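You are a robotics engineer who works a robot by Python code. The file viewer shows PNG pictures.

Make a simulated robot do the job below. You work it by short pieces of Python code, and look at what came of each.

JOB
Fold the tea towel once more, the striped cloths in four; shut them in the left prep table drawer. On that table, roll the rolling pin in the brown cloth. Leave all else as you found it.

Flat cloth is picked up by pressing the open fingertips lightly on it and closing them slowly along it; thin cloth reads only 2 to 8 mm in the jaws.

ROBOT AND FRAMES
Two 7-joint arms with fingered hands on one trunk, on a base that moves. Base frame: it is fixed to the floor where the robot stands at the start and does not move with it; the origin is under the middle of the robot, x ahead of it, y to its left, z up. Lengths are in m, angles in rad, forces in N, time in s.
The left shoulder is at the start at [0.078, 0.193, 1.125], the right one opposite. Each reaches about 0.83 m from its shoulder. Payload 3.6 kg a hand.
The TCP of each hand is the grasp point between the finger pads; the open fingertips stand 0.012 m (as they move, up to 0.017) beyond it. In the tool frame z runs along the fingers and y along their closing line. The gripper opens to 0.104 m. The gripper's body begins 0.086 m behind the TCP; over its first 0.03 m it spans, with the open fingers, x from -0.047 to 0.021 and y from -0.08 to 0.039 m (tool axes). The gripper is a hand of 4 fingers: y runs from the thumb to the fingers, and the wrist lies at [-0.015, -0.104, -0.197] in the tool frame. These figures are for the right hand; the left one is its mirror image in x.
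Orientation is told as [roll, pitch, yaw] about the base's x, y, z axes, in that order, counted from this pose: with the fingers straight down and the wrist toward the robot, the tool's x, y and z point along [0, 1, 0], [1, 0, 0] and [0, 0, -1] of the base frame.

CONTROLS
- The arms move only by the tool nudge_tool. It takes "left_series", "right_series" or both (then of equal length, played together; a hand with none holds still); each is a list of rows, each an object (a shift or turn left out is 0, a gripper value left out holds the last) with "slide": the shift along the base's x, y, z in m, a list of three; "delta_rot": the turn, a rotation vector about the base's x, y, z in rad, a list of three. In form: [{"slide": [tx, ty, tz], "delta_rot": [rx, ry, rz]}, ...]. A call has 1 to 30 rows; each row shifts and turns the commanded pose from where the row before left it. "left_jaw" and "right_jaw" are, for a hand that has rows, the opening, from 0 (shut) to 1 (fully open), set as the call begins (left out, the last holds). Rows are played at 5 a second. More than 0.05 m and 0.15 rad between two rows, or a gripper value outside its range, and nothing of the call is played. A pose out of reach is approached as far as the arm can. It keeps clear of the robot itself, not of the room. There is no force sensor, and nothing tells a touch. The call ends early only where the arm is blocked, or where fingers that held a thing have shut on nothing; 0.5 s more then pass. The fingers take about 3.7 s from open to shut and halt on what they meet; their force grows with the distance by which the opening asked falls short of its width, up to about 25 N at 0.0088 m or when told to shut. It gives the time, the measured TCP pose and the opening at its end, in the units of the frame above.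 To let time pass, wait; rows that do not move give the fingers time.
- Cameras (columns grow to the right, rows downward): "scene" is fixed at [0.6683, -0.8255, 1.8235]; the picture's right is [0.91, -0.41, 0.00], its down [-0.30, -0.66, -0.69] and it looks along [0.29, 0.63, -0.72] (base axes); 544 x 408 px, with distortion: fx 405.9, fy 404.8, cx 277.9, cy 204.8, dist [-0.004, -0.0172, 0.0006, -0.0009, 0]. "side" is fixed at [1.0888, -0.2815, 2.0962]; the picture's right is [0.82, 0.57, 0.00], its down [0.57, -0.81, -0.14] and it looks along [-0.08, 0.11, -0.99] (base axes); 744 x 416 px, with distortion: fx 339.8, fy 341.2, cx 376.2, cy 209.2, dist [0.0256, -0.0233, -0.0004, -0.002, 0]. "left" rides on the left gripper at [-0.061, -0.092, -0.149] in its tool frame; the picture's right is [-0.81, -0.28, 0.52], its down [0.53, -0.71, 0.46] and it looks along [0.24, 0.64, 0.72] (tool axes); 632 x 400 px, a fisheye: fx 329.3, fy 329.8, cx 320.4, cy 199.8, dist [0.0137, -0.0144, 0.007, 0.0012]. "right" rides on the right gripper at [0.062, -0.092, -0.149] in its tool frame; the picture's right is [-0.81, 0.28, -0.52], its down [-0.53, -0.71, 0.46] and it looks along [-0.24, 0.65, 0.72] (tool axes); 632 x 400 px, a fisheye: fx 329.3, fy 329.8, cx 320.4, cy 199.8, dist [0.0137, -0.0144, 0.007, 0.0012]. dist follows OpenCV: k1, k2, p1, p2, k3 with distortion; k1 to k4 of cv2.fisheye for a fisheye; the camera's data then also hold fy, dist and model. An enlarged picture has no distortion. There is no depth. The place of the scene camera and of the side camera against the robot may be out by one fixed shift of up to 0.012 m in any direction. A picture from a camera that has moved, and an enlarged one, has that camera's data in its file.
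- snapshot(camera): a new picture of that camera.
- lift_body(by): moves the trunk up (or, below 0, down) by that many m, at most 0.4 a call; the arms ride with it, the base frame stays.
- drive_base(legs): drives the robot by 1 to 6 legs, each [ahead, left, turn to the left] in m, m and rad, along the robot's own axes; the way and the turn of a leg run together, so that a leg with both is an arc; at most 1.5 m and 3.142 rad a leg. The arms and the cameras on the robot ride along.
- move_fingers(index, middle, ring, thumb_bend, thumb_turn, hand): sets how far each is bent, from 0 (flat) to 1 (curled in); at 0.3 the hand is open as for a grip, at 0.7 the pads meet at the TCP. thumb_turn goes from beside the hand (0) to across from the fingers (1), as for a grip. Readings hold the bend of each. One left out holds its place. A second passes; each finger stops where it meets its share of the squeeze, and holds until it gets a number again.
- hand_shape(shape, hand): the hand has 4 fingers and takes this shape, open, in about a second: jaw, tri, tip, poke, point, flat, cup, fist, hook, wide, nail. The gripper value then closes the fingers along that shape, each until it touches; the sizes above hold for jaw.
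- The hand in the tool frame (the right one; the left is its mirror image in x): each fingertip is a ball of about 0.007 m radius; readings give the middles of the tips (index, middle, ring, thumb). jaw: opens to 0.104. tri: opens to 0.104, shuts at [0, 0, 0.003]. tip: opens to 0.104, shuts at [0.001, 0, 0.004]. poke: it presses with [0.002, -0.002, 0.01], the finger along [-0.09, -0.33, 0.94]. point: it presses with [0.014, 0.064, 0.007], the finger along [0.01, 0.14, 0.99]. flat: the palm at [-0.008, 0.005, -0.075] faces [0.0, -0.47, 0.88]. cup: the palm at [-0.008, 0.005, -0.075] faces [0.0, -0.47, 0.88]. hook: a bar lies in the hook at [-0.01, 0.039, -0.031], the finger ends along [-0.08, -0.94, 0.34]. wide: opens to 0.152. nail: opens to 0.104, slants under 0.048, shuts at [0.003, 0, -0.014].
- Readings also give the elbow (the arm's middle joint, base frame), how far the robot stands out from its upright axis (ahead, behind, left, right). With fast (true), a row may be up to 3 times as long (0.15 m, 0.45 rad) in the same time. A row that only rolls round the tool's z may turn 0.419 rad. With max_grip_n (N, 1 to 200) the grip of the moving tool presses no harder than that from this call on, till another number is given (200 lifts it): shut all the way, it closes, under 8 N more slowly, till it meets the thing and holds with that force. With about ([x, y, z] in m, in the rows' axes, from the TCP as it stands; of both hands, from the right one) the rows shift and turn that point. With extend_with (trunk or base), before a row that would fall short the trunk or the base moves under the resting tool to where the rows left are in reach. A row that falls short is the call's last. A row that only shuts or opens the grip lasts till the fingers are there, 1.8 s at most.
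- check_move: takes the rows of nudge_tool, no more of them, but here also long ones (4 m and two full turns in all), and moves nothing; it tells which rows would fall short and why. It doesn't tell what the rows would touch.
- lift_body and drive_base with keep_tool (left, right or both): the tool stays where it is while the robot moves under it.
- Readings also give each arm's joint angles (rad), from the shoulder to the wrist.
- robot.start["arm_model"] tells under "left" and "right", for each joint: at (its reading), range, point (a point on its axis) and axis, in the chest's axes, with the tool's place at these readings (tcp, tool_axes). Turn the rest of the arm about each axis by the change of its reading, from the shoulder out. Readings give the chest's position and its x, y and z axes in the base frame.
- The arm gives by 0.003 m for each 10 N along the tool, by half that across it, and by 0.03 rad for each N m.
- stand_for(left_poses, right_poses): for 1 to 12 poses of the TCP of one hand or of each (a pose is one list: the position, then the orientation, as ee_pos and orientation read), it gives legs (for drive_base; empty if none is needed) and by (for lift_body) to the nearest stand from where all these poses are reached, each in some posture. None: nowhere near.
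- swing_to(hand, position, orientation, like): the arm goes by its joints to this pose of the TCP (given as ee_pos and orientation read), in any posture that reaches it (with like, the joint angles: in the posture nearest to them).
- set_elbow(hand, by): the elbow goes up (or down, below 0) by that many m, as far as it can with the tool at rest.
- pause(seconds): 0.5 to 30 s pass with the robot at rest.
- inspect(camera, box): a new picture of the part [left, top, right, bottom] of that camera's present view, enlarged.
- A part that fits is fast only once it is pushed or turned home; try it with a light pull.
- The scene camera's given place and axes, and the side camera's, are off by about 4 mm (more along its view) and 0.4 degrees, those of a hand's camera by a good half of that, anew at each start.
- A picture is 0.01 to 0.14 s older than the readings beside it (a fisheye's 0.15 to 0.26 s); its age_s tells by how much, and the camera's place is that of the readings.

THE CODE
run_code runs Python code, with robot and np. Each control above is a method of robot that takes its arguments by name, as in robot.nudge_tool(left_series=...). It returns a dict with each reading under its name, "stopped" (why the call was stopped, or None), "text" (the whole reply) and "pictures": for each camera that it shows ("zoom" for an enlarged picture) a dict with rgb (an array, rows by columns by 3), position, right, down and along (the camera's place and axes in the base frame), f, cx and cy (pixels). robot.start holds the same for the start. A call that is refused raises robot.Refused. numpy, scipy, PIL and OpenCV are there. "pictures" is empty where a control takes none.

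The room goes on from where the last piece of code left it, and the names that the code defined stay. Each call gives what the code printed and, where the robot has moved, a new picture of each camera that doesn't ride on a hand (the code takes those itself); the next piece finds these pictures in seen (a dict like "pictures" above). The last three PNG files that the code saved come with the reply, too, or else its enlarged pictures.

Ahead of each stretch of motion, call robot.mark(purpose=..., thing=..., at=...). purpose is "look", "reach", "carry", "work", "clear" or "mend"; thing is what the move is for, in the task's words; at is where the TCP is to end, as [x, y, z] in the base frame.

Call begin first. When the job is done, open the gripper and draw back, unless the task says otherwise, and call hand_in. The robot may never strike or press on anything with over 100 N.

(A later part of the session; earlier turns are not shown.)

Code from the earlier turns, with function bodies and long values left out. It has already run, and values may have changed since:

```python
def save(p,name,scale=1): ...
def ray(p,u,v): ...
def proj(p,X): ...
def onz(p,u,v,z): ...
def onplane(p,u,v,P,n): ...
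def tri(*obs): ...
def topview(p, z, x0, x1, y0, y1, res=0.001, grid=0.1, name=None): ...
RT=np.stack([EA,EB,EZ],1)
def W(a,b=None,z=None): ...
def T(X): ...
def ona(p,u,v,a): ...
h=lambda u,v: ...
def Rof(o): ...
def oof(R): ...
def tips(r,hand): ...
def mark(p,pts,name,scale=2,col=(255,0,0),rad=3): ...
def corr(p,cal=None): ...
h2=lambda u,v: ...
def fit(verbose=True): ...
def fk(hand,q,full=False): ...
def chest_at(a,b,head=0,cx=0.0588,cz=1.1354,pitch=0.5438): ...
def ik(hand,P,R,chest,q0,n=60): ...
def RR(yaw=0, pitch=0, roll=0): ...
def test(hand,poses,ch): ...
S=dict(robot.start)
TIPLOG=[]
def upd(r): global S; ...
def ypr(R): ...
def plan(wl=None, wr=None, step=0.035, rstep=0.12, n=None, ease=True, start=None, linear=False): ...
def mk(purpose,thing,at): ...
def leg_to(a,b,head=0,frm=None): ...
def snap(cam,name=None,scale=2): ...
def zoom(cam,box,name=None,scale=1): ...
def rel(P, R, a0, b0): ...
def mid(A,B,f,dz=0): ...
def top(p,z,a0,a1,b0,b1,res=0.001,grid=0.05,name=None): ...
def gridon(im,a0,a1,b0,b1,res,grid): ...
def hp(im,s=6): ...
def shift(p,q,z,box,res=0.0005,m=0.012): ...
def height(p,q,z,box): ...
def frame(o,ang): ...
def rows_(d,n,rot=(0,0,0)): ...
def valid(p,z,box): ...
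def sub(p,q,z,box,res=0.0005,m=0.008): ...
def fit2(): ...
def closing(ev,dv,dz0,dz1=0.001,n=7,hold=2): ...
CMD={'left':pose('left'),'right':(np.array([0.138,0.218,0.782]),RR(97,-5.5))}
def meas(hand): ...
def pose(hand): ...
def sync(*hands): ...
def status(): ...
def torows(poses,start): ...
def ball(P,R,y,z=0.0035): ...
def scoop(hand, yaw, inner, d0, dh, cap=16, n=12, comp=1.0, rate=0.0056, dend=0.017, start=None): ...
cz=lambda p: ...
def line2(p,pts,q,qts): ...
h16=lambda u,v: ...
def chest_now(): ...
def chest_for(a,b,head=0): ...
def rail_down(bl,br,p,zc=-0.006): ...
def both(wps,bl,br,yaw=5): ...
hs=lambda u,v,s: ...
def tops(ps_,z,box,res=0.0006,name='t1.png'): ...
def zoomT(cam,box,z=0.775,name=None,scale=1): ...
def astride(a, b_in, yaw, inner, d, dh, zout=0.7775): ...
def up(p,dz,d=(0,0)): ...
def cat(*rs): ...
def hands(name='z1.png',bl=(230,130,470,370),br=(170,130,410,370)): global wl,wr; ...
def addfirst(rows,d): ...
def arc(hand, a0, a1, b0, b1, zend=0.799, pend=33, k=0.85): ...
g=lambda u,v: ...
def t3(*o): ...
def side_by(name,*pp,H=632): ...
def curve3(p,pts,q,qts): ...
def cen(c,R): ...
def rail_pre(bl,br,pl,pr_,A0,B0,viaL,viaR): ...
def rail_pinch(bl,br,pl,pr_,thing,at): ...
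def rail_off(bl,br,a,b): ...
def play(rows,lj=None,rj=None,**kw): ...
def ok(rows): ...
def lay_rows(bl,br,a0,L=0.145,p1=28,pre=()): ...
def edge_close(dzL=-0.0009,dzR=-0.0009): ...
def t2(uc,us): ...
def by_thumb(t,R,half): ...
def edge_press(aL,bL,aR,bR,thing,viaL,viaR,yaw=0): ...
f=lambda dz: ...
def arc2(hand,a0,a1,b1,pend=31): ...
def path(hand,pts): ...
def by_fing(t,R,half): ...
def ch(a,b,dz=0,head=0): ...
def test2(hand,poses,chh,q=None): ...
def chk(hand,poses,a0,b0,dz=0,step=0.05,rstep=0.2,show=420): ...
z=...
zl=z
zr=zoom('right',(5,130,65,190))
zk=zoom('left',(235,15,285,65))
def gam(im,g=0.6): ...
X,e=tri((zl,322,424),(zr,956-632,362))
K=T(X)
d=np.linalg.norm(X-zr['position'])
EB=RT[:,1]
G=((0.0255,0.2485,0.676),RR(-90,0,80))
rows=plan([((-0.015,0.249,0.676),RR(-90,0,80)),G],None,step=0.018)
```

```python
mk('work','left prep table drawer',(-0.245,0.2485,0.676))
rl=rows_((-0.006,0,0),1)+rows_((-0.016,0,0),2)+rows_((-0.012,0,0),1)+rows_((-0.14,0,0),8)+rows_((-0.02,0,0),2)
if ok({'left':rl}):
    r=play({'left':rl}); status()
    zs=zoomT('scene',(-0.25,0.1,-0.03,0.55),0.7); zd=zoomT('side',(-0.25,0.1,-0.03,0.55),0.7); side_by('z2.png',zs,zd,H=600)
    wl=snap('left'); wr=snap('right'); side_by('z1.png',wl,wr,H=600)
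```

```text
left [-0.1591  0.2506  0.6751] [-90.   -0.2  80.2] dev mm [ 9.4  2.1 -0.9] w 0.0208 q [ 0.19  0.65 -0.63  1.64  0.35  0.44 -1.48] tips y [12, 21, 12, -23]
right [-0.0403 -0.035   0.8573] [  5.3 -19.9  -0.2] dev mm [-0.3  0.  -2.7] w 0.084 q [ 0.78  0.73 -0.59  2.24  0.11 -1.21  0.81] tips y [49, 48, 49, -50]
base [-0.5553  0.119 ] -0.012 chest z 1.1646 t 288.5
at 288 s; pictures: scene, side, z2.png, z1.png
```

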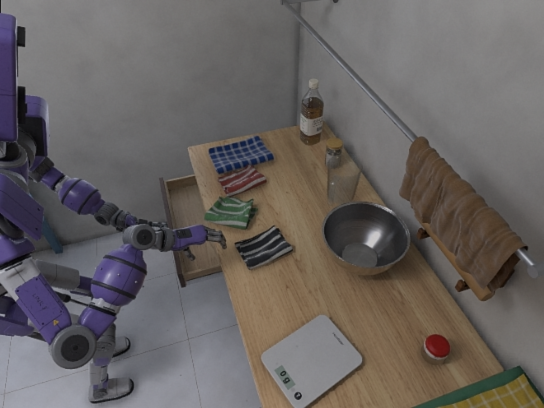

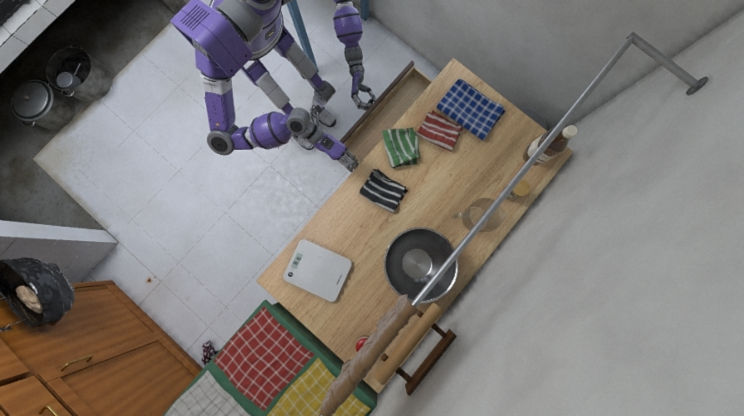

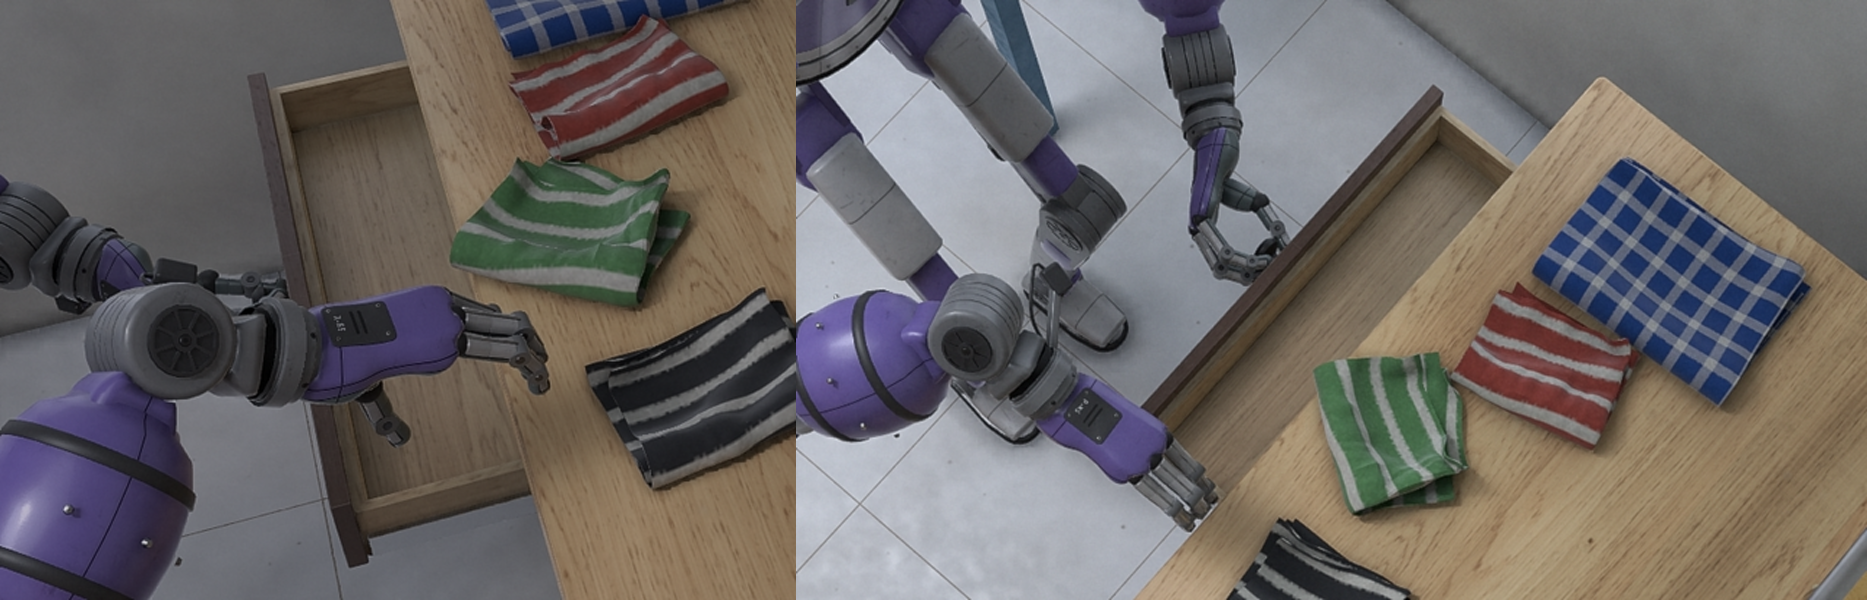

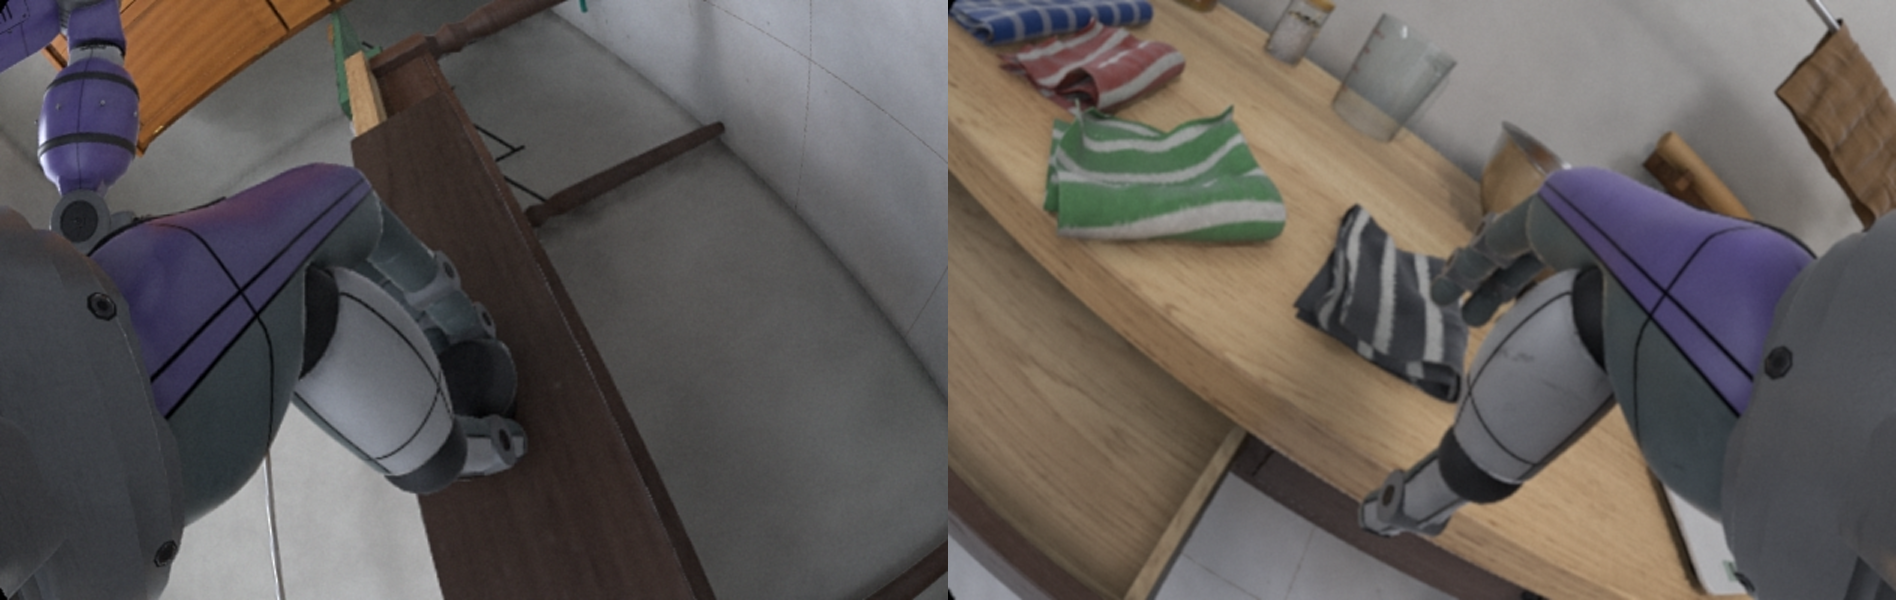

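```python
r=robot.snapshot(camera='left'); print(r.keys()); 
if 'left_ee_pos' in r: upd(r); status()
zr=zoom('right',(100,240,260,400)); zl=zoom('left',(230,130,470,370)); side_by('z1.png',gam(zl['rgb']),gam(zr['rgb']))
tops([zs,zd],0.722,(-0.25,0.05,-0.05,0.55),0.0007,'t1.png')
```

```text
dict_keys(['stopped', 'text', 'taken', 'pictures'])
at 288 s; pictures: z1.png, t1.png
```

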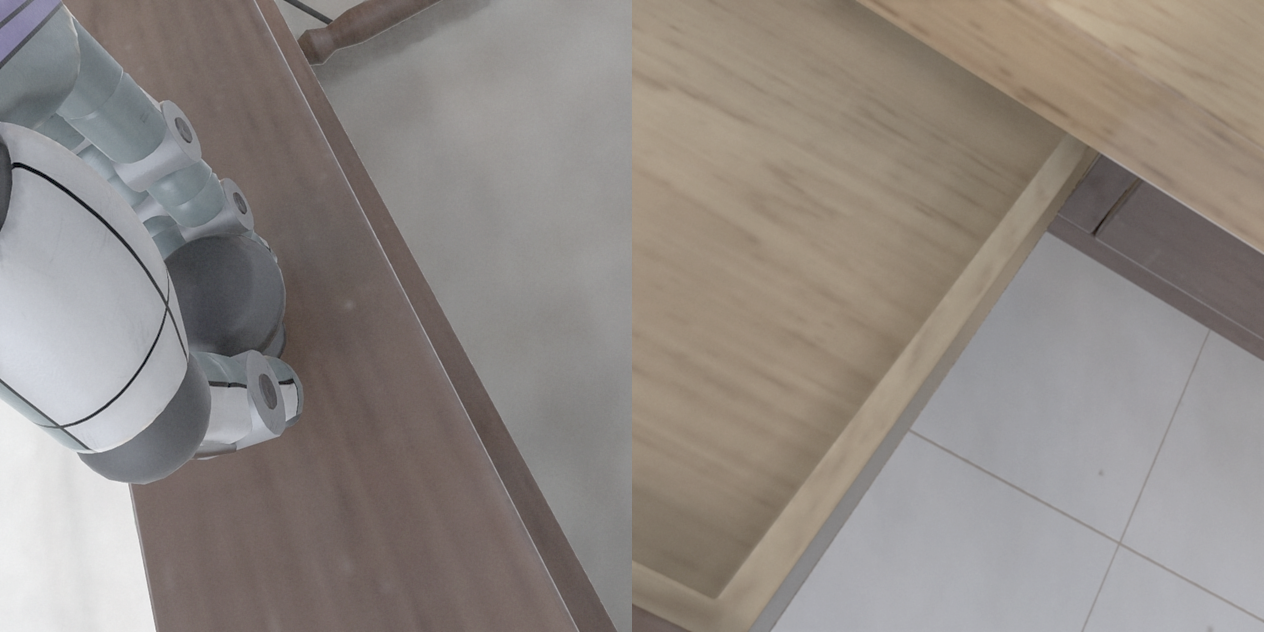

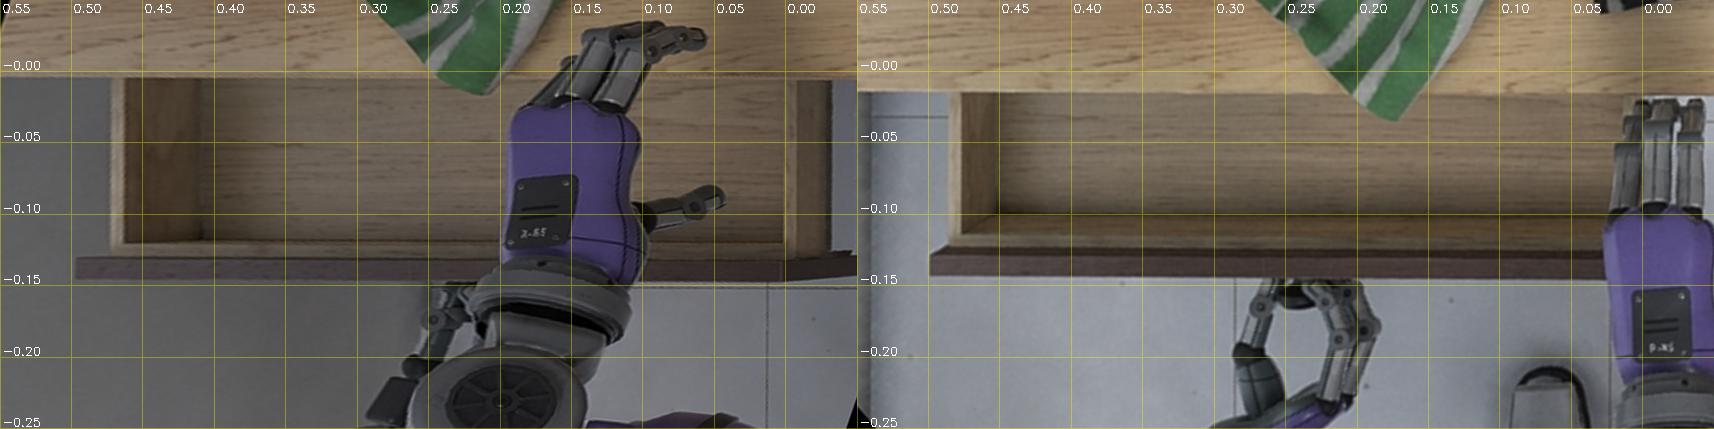

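```python
def campos(h): 
    p=robot.snapshot(camera=h)['pictures'][h]; return T(np.array(p['position']))
def settle(h):
    p=robot.snapshot(camera=h)['pictures'][h]; P,R=CMD[h]
    off=np.array([-0.061 if h=='left' else 0.062,-0.092,-0.149])
    return np.round((T(np.array(p['position']))-(P+RT.T@R@off))*1000,1)
print(settle('left'))
mk('work','left prep table drawer',(-0.33,0.2485,0.676))
for d in (0.075,0.045,0.04):
    rl=rows_((-0.005,0,0),1)+rows_((-(d-0.01),0,0),int(np.ceil((d-0.01)/0.011)))+rows_((-0.005,0,0),1)
    if not ok({'left':rl}): break
    r=play({'left':rl}); s=settle('left'); print(d,meas('left')[0],CMD['left'][0],s,S['left_width'])
    if r['stopped'] or s[0]>7: break
status()
zs=zoomT('scene',(-0.36,0.1,-0.03,0.55),0.7); zd=zoomT('side',(-0.36,0.1,-0.03,0.55),0.7); side_by('z2.png',zs,zd,H=600)
zl=zoom('left',(230,130,470,370),'z1.png')
```

```text
[ 7.8  1.9 -2.9]
0.075 [-0.2339  0.2507  0.6751] [-0.2435  0.2485  0.676 ] [ 8.1  2.2 -3.2] 0.0208
left [-0.2339  0.2507  0.6751] [-90.   -0.3  80.3] dev mm [ 9.6  2.2 -0.9] w 0.0208 q [-0.02  0.66 -0.6   1.71  0.36  0.53 -1.59] tips y [12, 21, 13, -23]
right [-0.0402 -0.035   0.8573] [  5.2 -19.9  -0.2] dev mm [-0.2 -0.  -2.7] w 0.084 q [ 0.79  0.73 -0.59  2.24  0.11 -1.21  0.81] tips y [49, 48, 49, -50]
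base [-0.5552  0.119 ] -0.012 chest z 1.1644 t 290.4
at 290 s; pictures: scene, side, z2.png, z1.png
```

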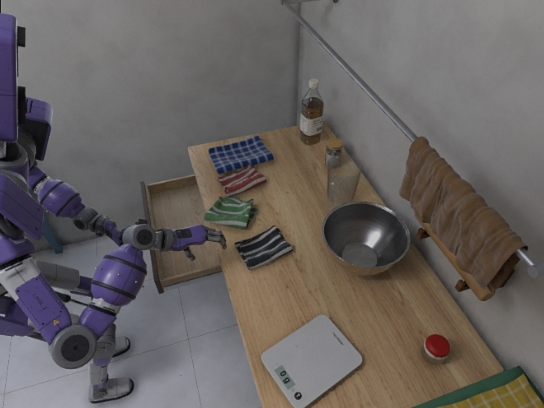

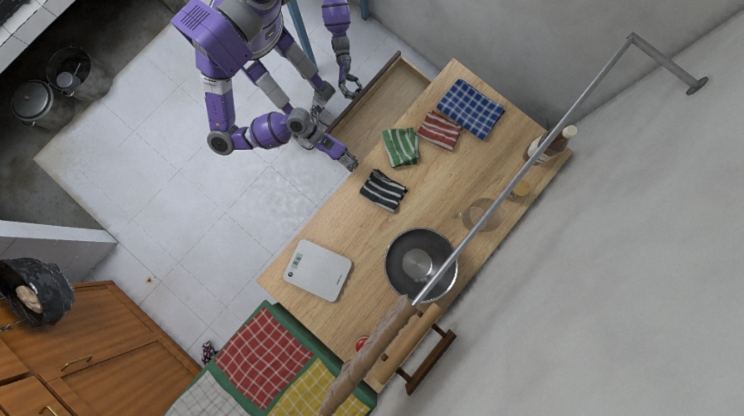

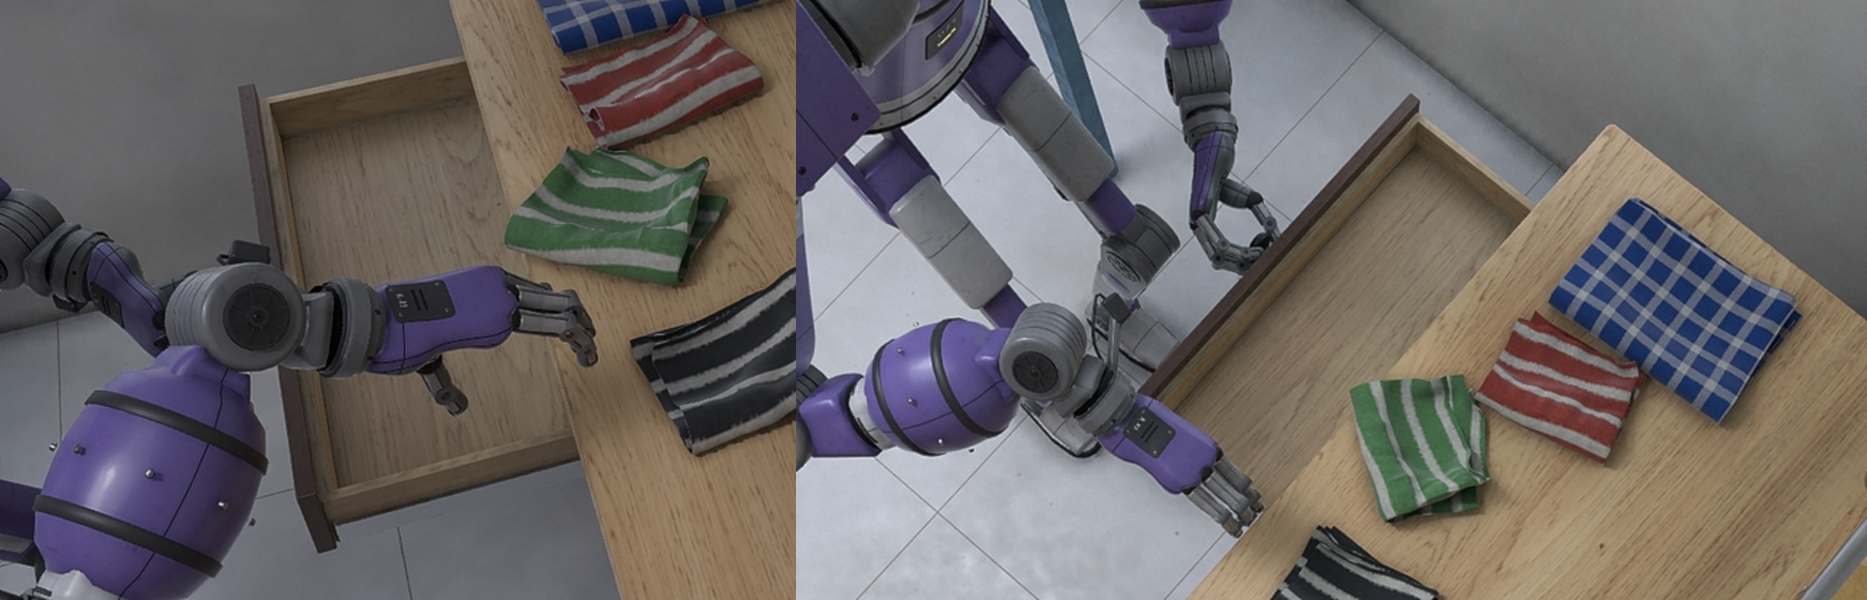

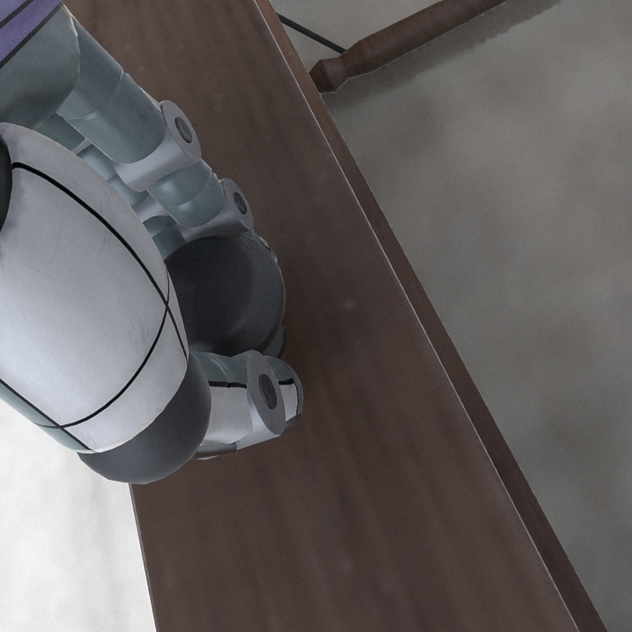

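```python
for d in (0.04,0.03,0.03):
    rl=rows_((-0.005,0,0),1)+rows_((-(d-0.01),0,0),int(np.ceil((d-0.01)/0.011)))+rows_((-0.005,0,0),1)
    if not ok({'left':rl}): break
    r=play({'left':rl}); s=settle('left'); print(d,meas('left')[0],CMD['left'][0],s,S['left_width'])
    if r['stopped'] or s[0]>10.5 or S['left_width']<0.012: break
status()
zs=zoomT('scene',(-0.36,0.1,-0.03,0.55),0.7); zd=zoomT('side',(-0.36,0.1,-0.03,0.55),0.7); side_by('z2.png',zs,zd,H=600)
zl=zoom('left',(230,130,470,370),'z1.png')
```

```text
0.04 [-0.2741  0.2507  0.675 ] [-0.2835  0.2485  0.676 ] [ 7.8  2.1 -3.3] 0.0208
0.03 [-0.3047  0.2509  0.6752] [-0.3135  0.2485  0.676 ] [ 7.5  2.3 -3.1] 0.0208
0.03 [-0.3339  0.2509  0.675 ] [-0.3435  0.2485  0.676 ] [ 8.1  2.3 -3.6] 0.0208
left [-0.3339  0.2509  0.675 ] [-90.   -0.3  80.4] dev mm [ 9.6  2.4 -1. ] w 0.0208 q [-0.25  0.66 -0.59  1.72  0.32  0.71 -1.71] tips y [12, 21, 13, -23]
right [-0.0403 -0.035   0.8573] [  5.3 -19.9  -0.2] dev mm [-0.3  0.  -2.7] w 0.084 q [ 0.79  0.73 -0.59  2.24  0.11 -1.21  0.81] tips y [49, 48, 49, -50]
base [-0.5552  0.119 ] -0.012 chest z 1.1637 t 294.0
at 294 s; pictures: scene, side, z2.png, z1.png
```

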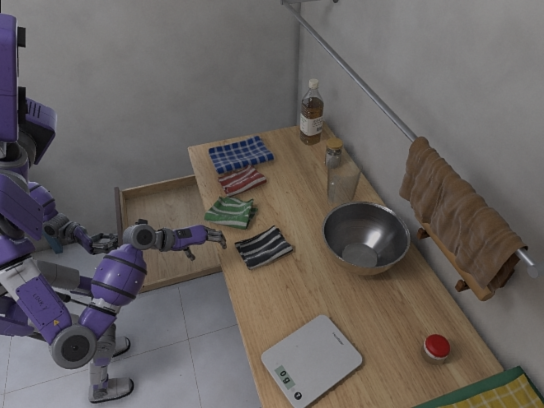

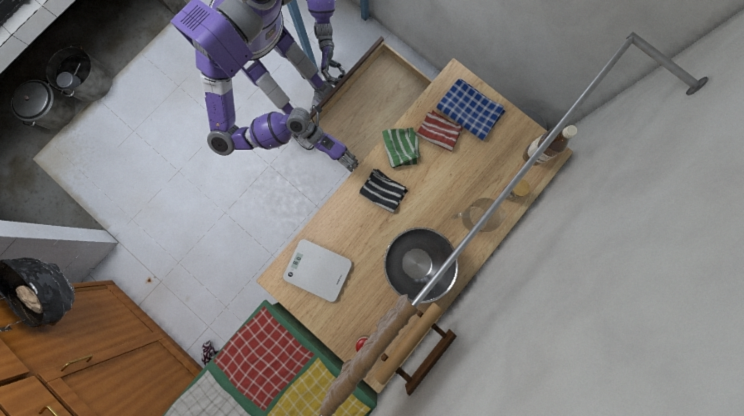

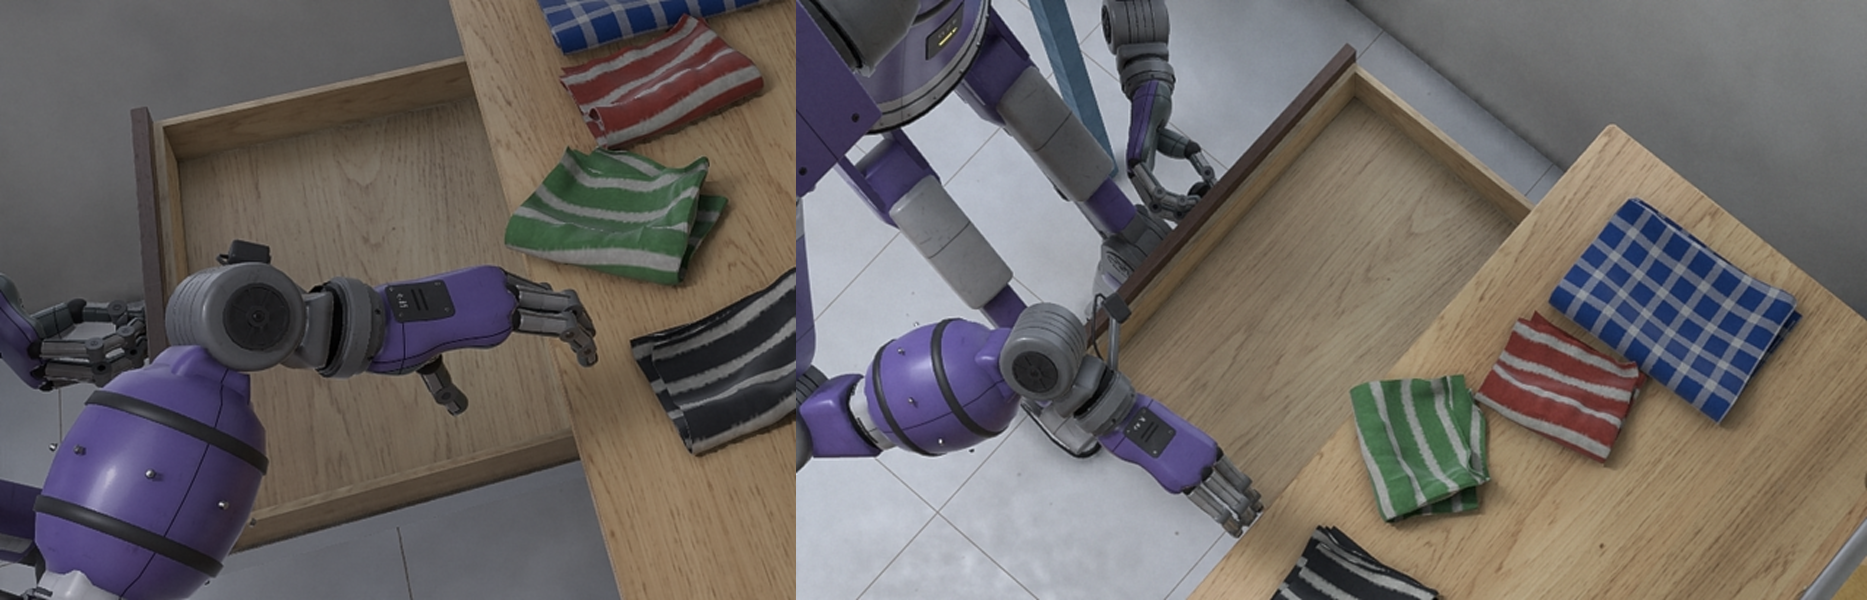

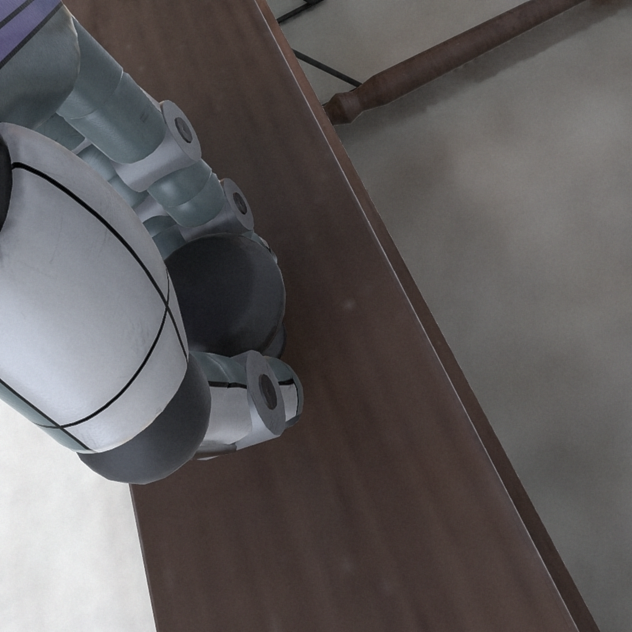

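```python
a=zoomT('scene',(-0.34,-0.24,0.42,0.52),0.69); b=zoomT('side',(-0.34,-0.24,0.42,0.52),0.69)
side_by('z1.png',gam(a['rgb'],0.8),gam(b['rgb'],0.8),H=600); print(a['rgb'].shape,b['rgb'].shape); A_,B_=a,b
zs=zoomT('scene',(-0.03,0.33,-0.12,0.58),0.78); zd=zoomT('side',(-0.03,0.33,-0.12,0.58),0.78)
zs1=zoomT('scene',(-0.03,0.25,-0.12,0.26),0.78); zd1=zoomT('side',(-0.03,0.25,-0.12,0.26),0.78)
zs2=zoomT('scene',(0.03,0.33,0.22,0.58),0.78); zd2=zoomT('side',(0.03,0.33,0.22,0.58),0.78)
tops([zs1,zd1],0.776,(-0.04,0.26,-0.13,0.28),0.0005,'t1.png')
tops([zs2,zd2],0.776,(0.02,0.34,0.2,0.6),0.0005,'t2.png')
```

```text
(410, 544, 3) (417, 744, 3)
at 294 s; pictures: z1.png, t1.png, t2.png
```

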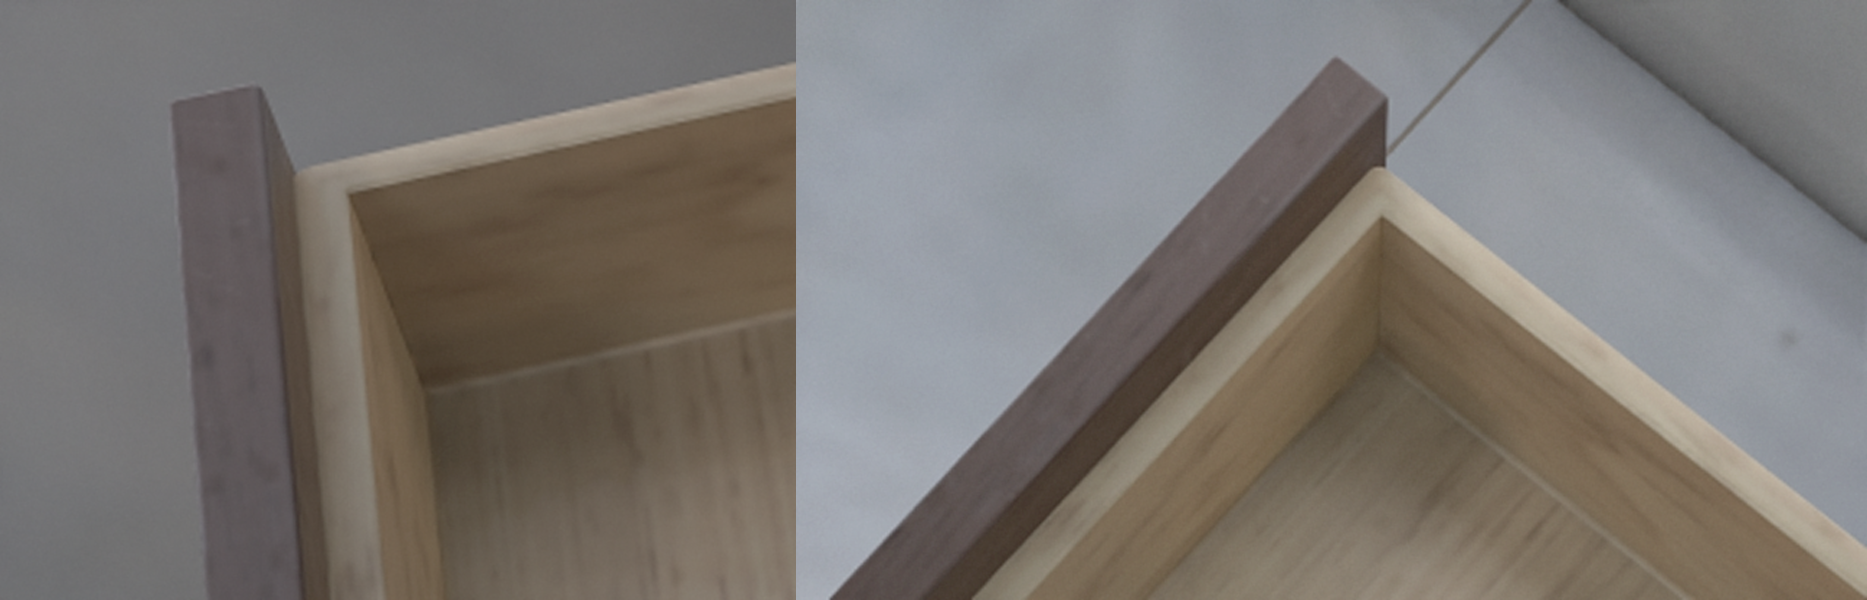

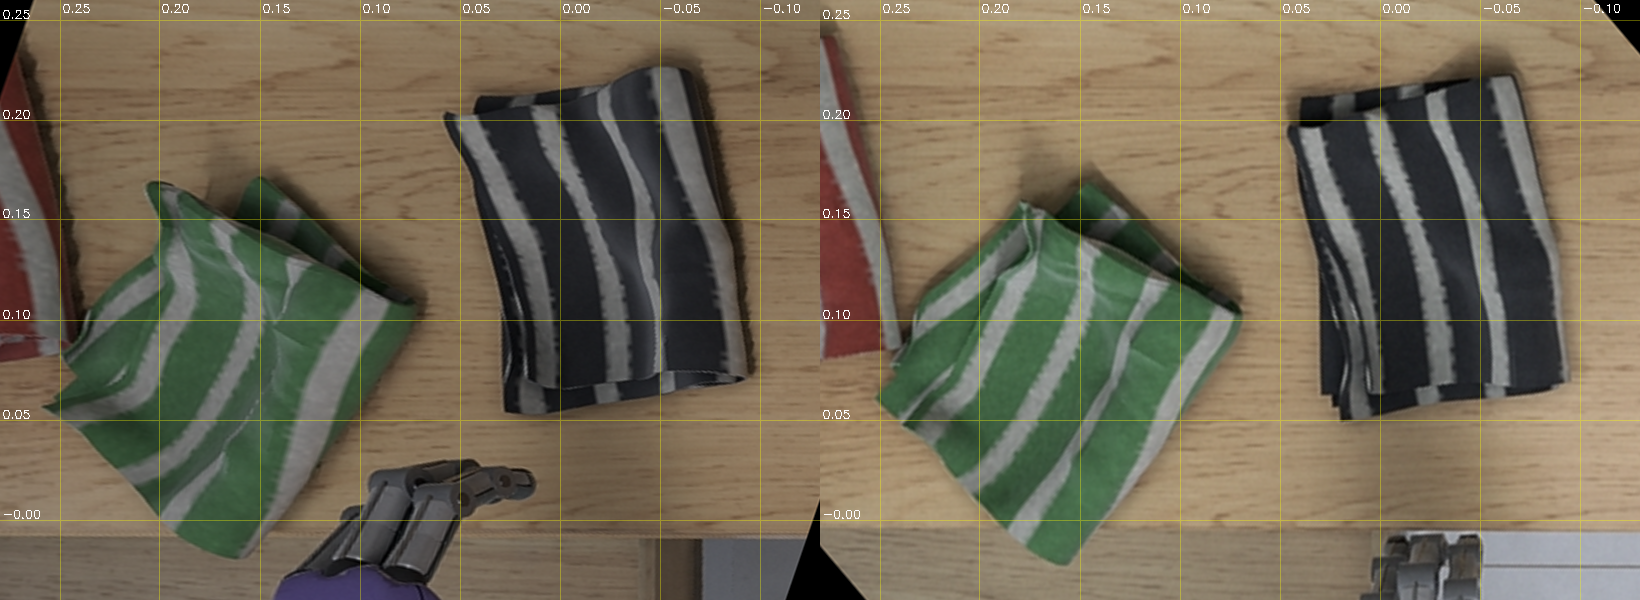

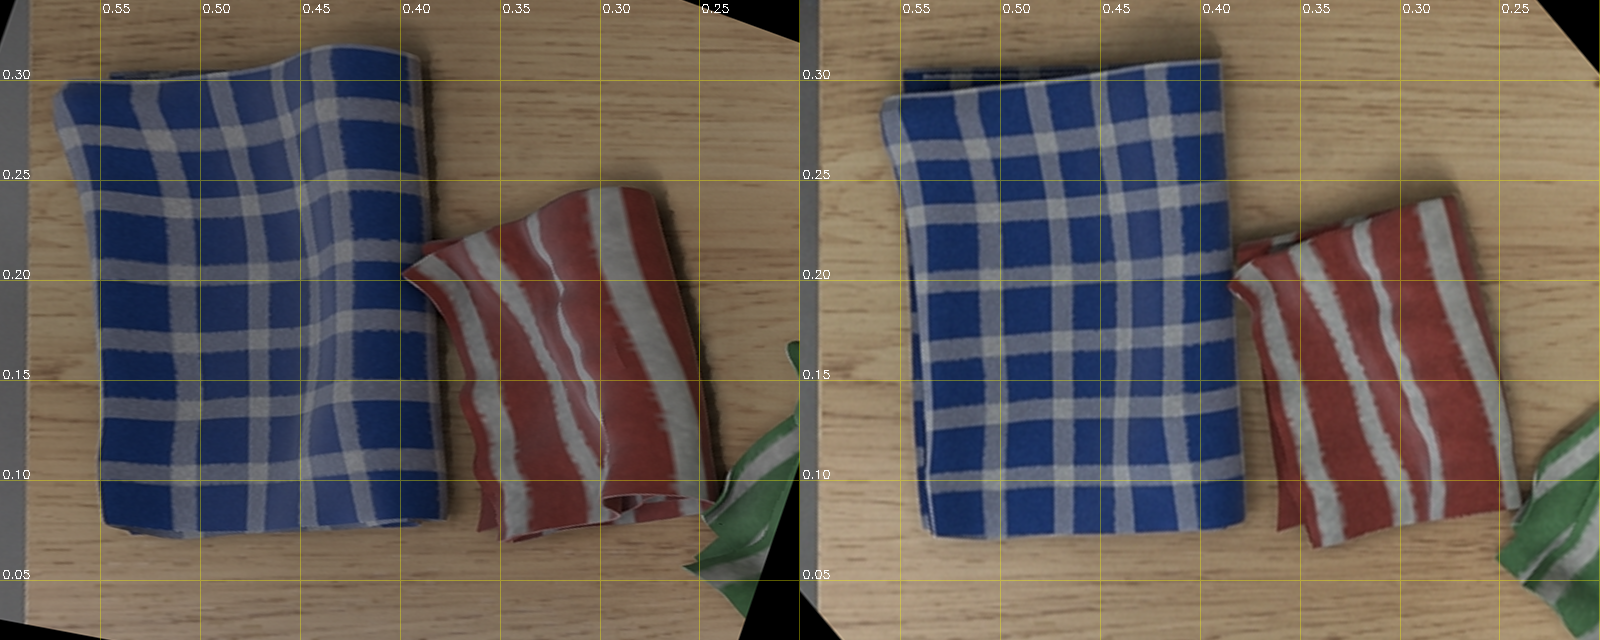

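```python
sa=600/410; sb=600/417
for nm,p,q in [('panel outer top',(172,103),(1337,57)),('panel inner top',(261,87),(1388,99)),('box inner top',(349,193),(1382,217)),('floor',(427,388),(1379,346))]:
    X,e=tri((A_,*hs(*p,sa)),(B_,*hs(q[0]-796,q[1],sb))); print(nm,T(X),e)
wr=snap('right')
zr=zoom('right',(0,100,400,400))
tops([wr],0.70,(-0.3,0.05,-0.1,0.3),0.0005,'t1.png')
tops([wr],0.7705,(-0.05,0.25,-0.15,0.3),0.0005,'t2.png')
```

```text
panel outer top [-0.3193  0.5036  0.7159] [0.0013, 0.0013]
panel inner top [-0.3046  0.5034  0.7154] [0.0011, 0.0011]
box inner top [-0.2949  0.4904  0.6984] [0.0013, 0.0013]
floor [-0.2949  0.491   0.6493] [0.0011, 0.0011]
at 294 s; pictures: t1.png, t2.png
```

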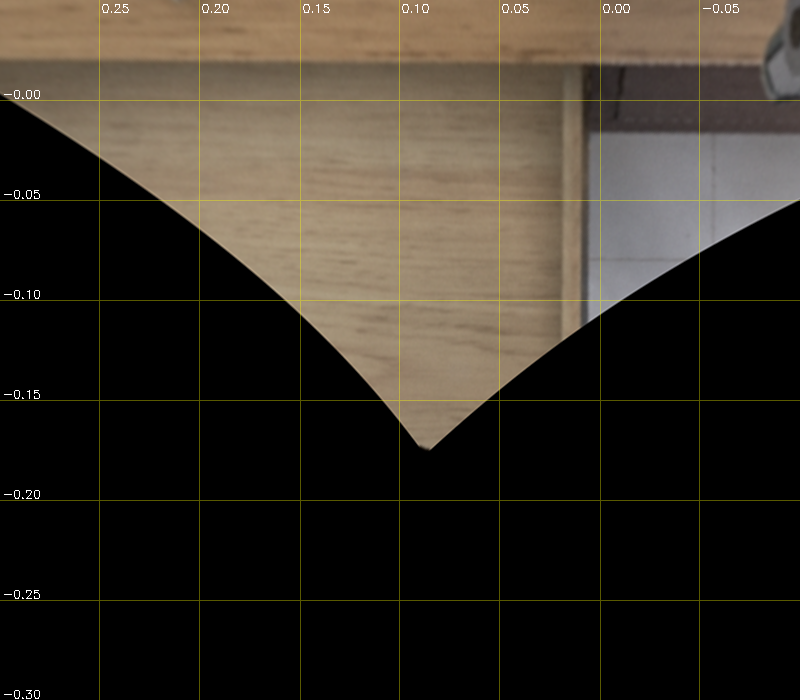

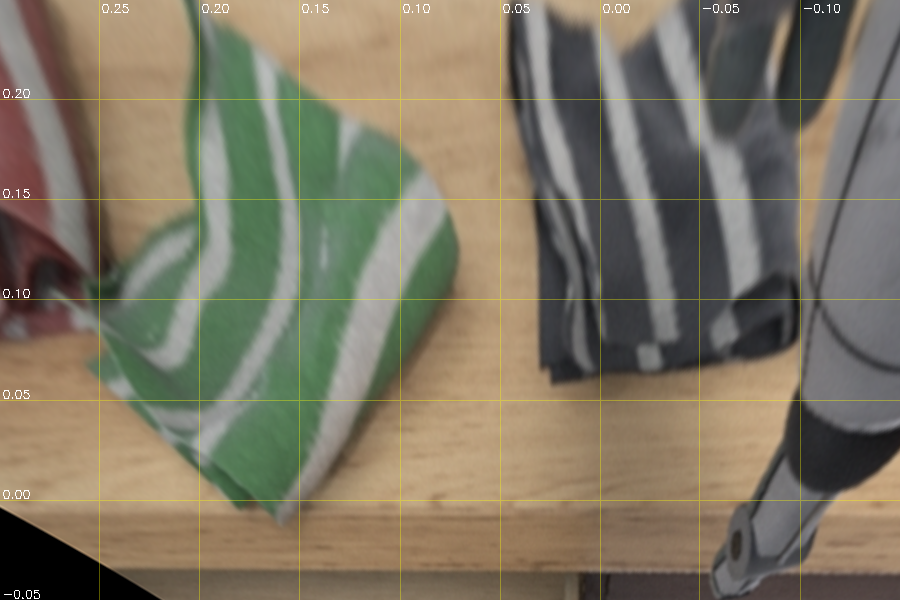

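```python
ZD=0.653
mk('clear','left prep table drawer',(-0.35,0.25,0.757))
r=play({'left':rows_((0.006,0.001,0),1)})
r=play({'left':rows_((0,0,0),2)+rows_((-0.004,0,0),2)+rows_((-0.012,0,0),1)},lj=0.55); status()
r=upd(robot.lift_body(by=0.08,keep_tool='right')); sync(); status()
# finger tip model from the log
L=[(w,t) for h_,s_,w,t in TIPLOG if s_=='jaw' and h_=='right']
for w0 in (0.0,0.031,0.05,0.06,0.073,0.084):
    c=[t for w,t in L if abs(w-w0)<0.003]
    if c: print(w0,len(c),np.round(np.median(c,0),4).tolist())
```

```text
left [-0.355   0.2493  0.6757] [-90.   -0.1  79.9] dev mm [-1.5 -0.2 -0.3] w 0.0567 q [-0.3   0.65 -0.59  1.72  0.31  0.74 -1.73] tips y [36, 36, 36, -36]
right [-0.0413 -0.0352  0.8579] [  5.3 -19.9  -0.2] dev mm [-1.3 -0.2 -2.1] w 0.084 q [ 0.79  0.73 -0.59  2.24  0.11 -1.21  0.81] tips y [49, 48, 49, -50]
base [-0.5553  0.119 ] -0.012 chest z 1.1637 t 296.9
left [-0.3554  0.2492  0.7551] [-90.   -0.1  79.9] dev mm [0. 0. 0.] w 0.0567 q [-0.49  0.46 -0.33  1.7  -0.15  0.68 -1.34] tips y [36, 36, 36, -36]
right [-0.0417 -0.0349  0.8571] [  5.2 -19.9  -0.1] dev mm [0. 0. 0.] w 0.084 q [ 0.6   0.67 -0.68  1.97 -0.04 -0.95  0.88] tips y [49, 48, 49, -50]
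base [-0.5553  0.119 ] -0.012 chest z 1.2483 t 298.9
0.0 49 [[0.0066, 0.0049, 0.0041], [-0.0107, 0.0042, 0.0045], [-0.027, 0.0001, 0.0004], [-0.0011, -0.0069, 0.0033]]
0.031 12 [[0.0052, 0.0233, 0.0042], [-0.0115, 0.0236, 0.004], [-0.0276, 0.0233, 0.0002], [0.0004, -0.024, 0.0032]]
0.05 6 [[0.0066, 0.0326, 0.0035], [-0.0115, 0.033, 0.0041], [-0.0269, 0.0332, 0.0007], [-0.0001, -0.0339, 0.003]]
0.06 9 [[0.0054, 0.0371, 0.0035], [-0.0111, 0.0374, 0.0044], [-0.0278, 0.0382, 0.0005], [-0.0001, -0.0378, 0.0029]]
0.084 11 [[0.0061, 0.0487, 0.0037], [-0.0108, 0.048, 0.0042], [-0.0288, 0.0492, 0.0009], [-0.0001, -0.0499, 0.0029]]
at 299 s; pictures: scene, side
```

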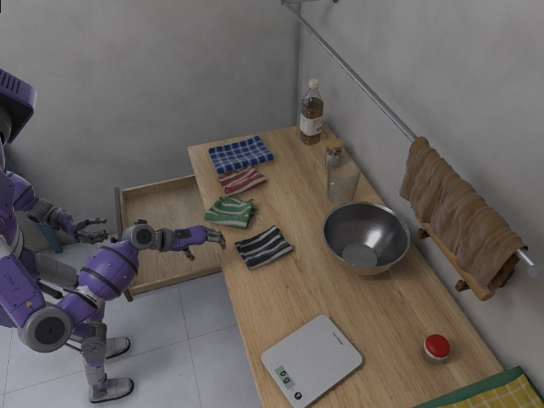

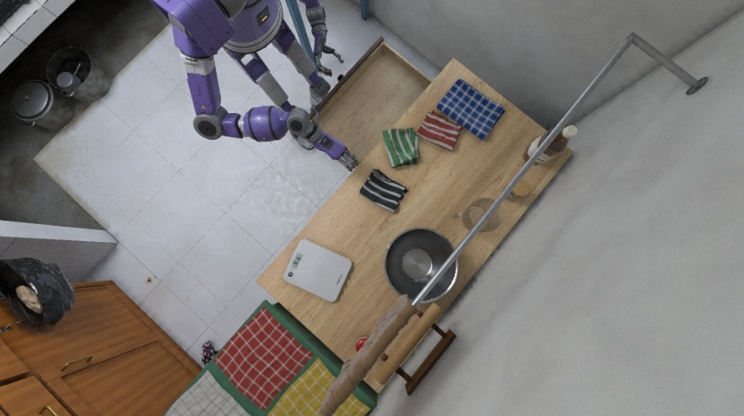

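```python
def slide_poses(f0,f1,yaw0,yaw1,zf=0.7795,half=0.0335,pend=-35,a_tilt=0.055,st=0.009):
    # fingertips go from f0 to f1 (a,b) on the cloth; the hand tilts once the thumb is past the table's edge
    f0=np.array(f0,float); f1=np.array(f1,float); out=[]
    n1=max(0,int(np.ceil((f0[0]-a_tilt)/st))); n2=7
    As=list(np.linspace(f0[0],min(a_tilt,f0[0]),n1+1)[1:]); Ps=[2.5]*n1
    if n1>1: As=[f0[0]-0.003]+As; Ps=[2.5]+Ps
    u=np.array([0.12,0.28,0.45,0.62,0.78,0.91,1.0])
    As+=list(min(a_tilt,f0[0])+(f1[0]-min(a_tilt,f0[0]))*u); Ps+=list(2.5+(pend-2.5)*u)
    for a_,p in zip(As,Ps):
        s=(a_-f0[0])/(f1[0]-f0[0]); out.append(by_fing((a_,f0[1]+(f1[1]-f0[1])*s,zf),RR(yaw0+(yaw1-yaw0)*s,p),half))
    return out
g=by_fing((0.098,-0.018,0.7795),RR(7,2.5),0.0335)
wR=[((0.03,-0.025,0.85),RR(7,-8)),up(g,0.03),g]
wL=[((-0.27,0.28,0.78),RR(-85,0,66)),((-0.17,0.33,0.82),RR(-62,-4,32)),((-0.09,0.36,0.86),RR(-36,-12,0))]
r1=plan(wL,wR,step=0.03); 
sp=slide_poses((0.098,-0.018),(0.018,-0.018),7,5)
r2={'right':torows(sp,g)}; r2['left']=rows_((0,0,0),len(r2['right']))
print(len(r1['left']),len(r2['left']))
if ok(cat(r1,r2)):
    mk('reach','black striped cloth',g[0])
    r=play(r1,lj=0.5,rj=0.5); status()
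    wr=zoom('right',(170,130,410,370),'z1.png')
```

```text
18 13
left [-0.089   0.3609  0.8608] [-36.2 -12.2   0.2] dev mm [1.  0.9 0.8] w 0.0518 q [ 0.35  0.81 -0.16  1.89  1.08 -0.86 -0.38] tips y [33, 34, 35, -34]
right [ 0.0654 -0.0221  0.7865] [7.  2.  0.1] dev mm [ 0.5 -0.1  1.5] w 0.0515 q [ 1.08  0.35 -0.8   1.11  0.47 -0.93  0.43] tips y [33, 33, 34, -33]
base [-0.5553  0.119 ] -0.012 chest z 1.2489 t 302.9
at 303 s; pictures: scene, side, z1.png
```

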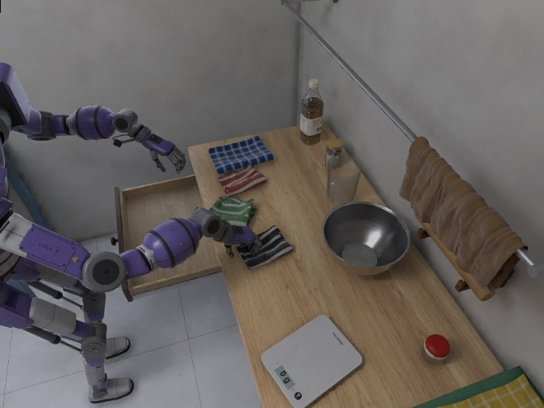

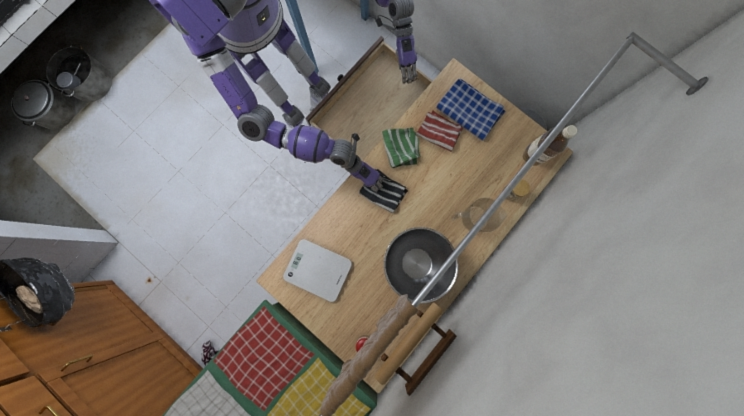

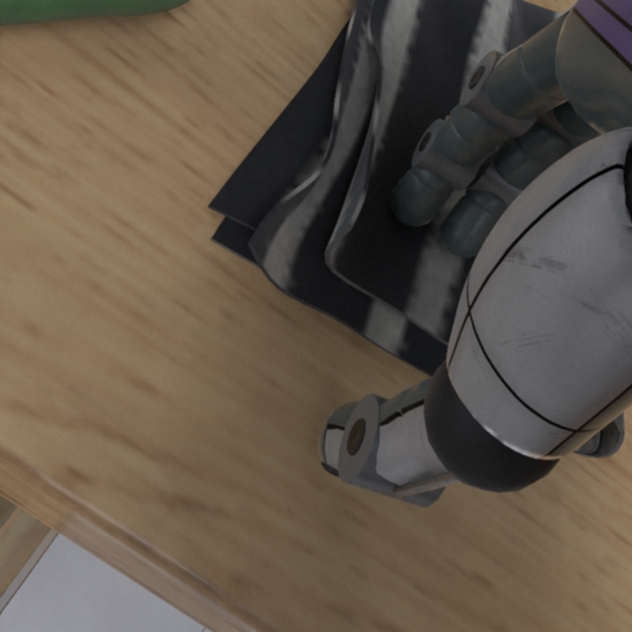

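```python
mk('work','black striped cloth',sp[-1][0])
r=play({'right':r2['right']}); status()
wr=zoom('right',(170,130,410,370)); zs=zoomT('scene',(-0.1,0.16,-0.12,0.08),0.77); side_by('z1.png',wr,zs)
```

```text
left [-0.089   0.3602  0.8603] [-36.3 -12.2   0.3] dev mm [1.  0.2 0.3] w 0.0518 q [ 0.35  0.81 -0.16  1.89  1.08 -0.86 -0.38] tips y [33, 34, 35, -34]
right [-0.0112 -0.0202  0.765 ] [  5.3 -35.1  -0.1] dev mm [0.5 0.4 1.4] w 0.0518 q [ 0.4   0.3  -0.44  1.5  -0.78 -0.33  1.14] tips y [34, 33, 34, -34]
base [-0.5553  0.119 ] -0.012 chest z 1.2484 t 306.1
at 306 s; pictures: scene, side, z1.png
```

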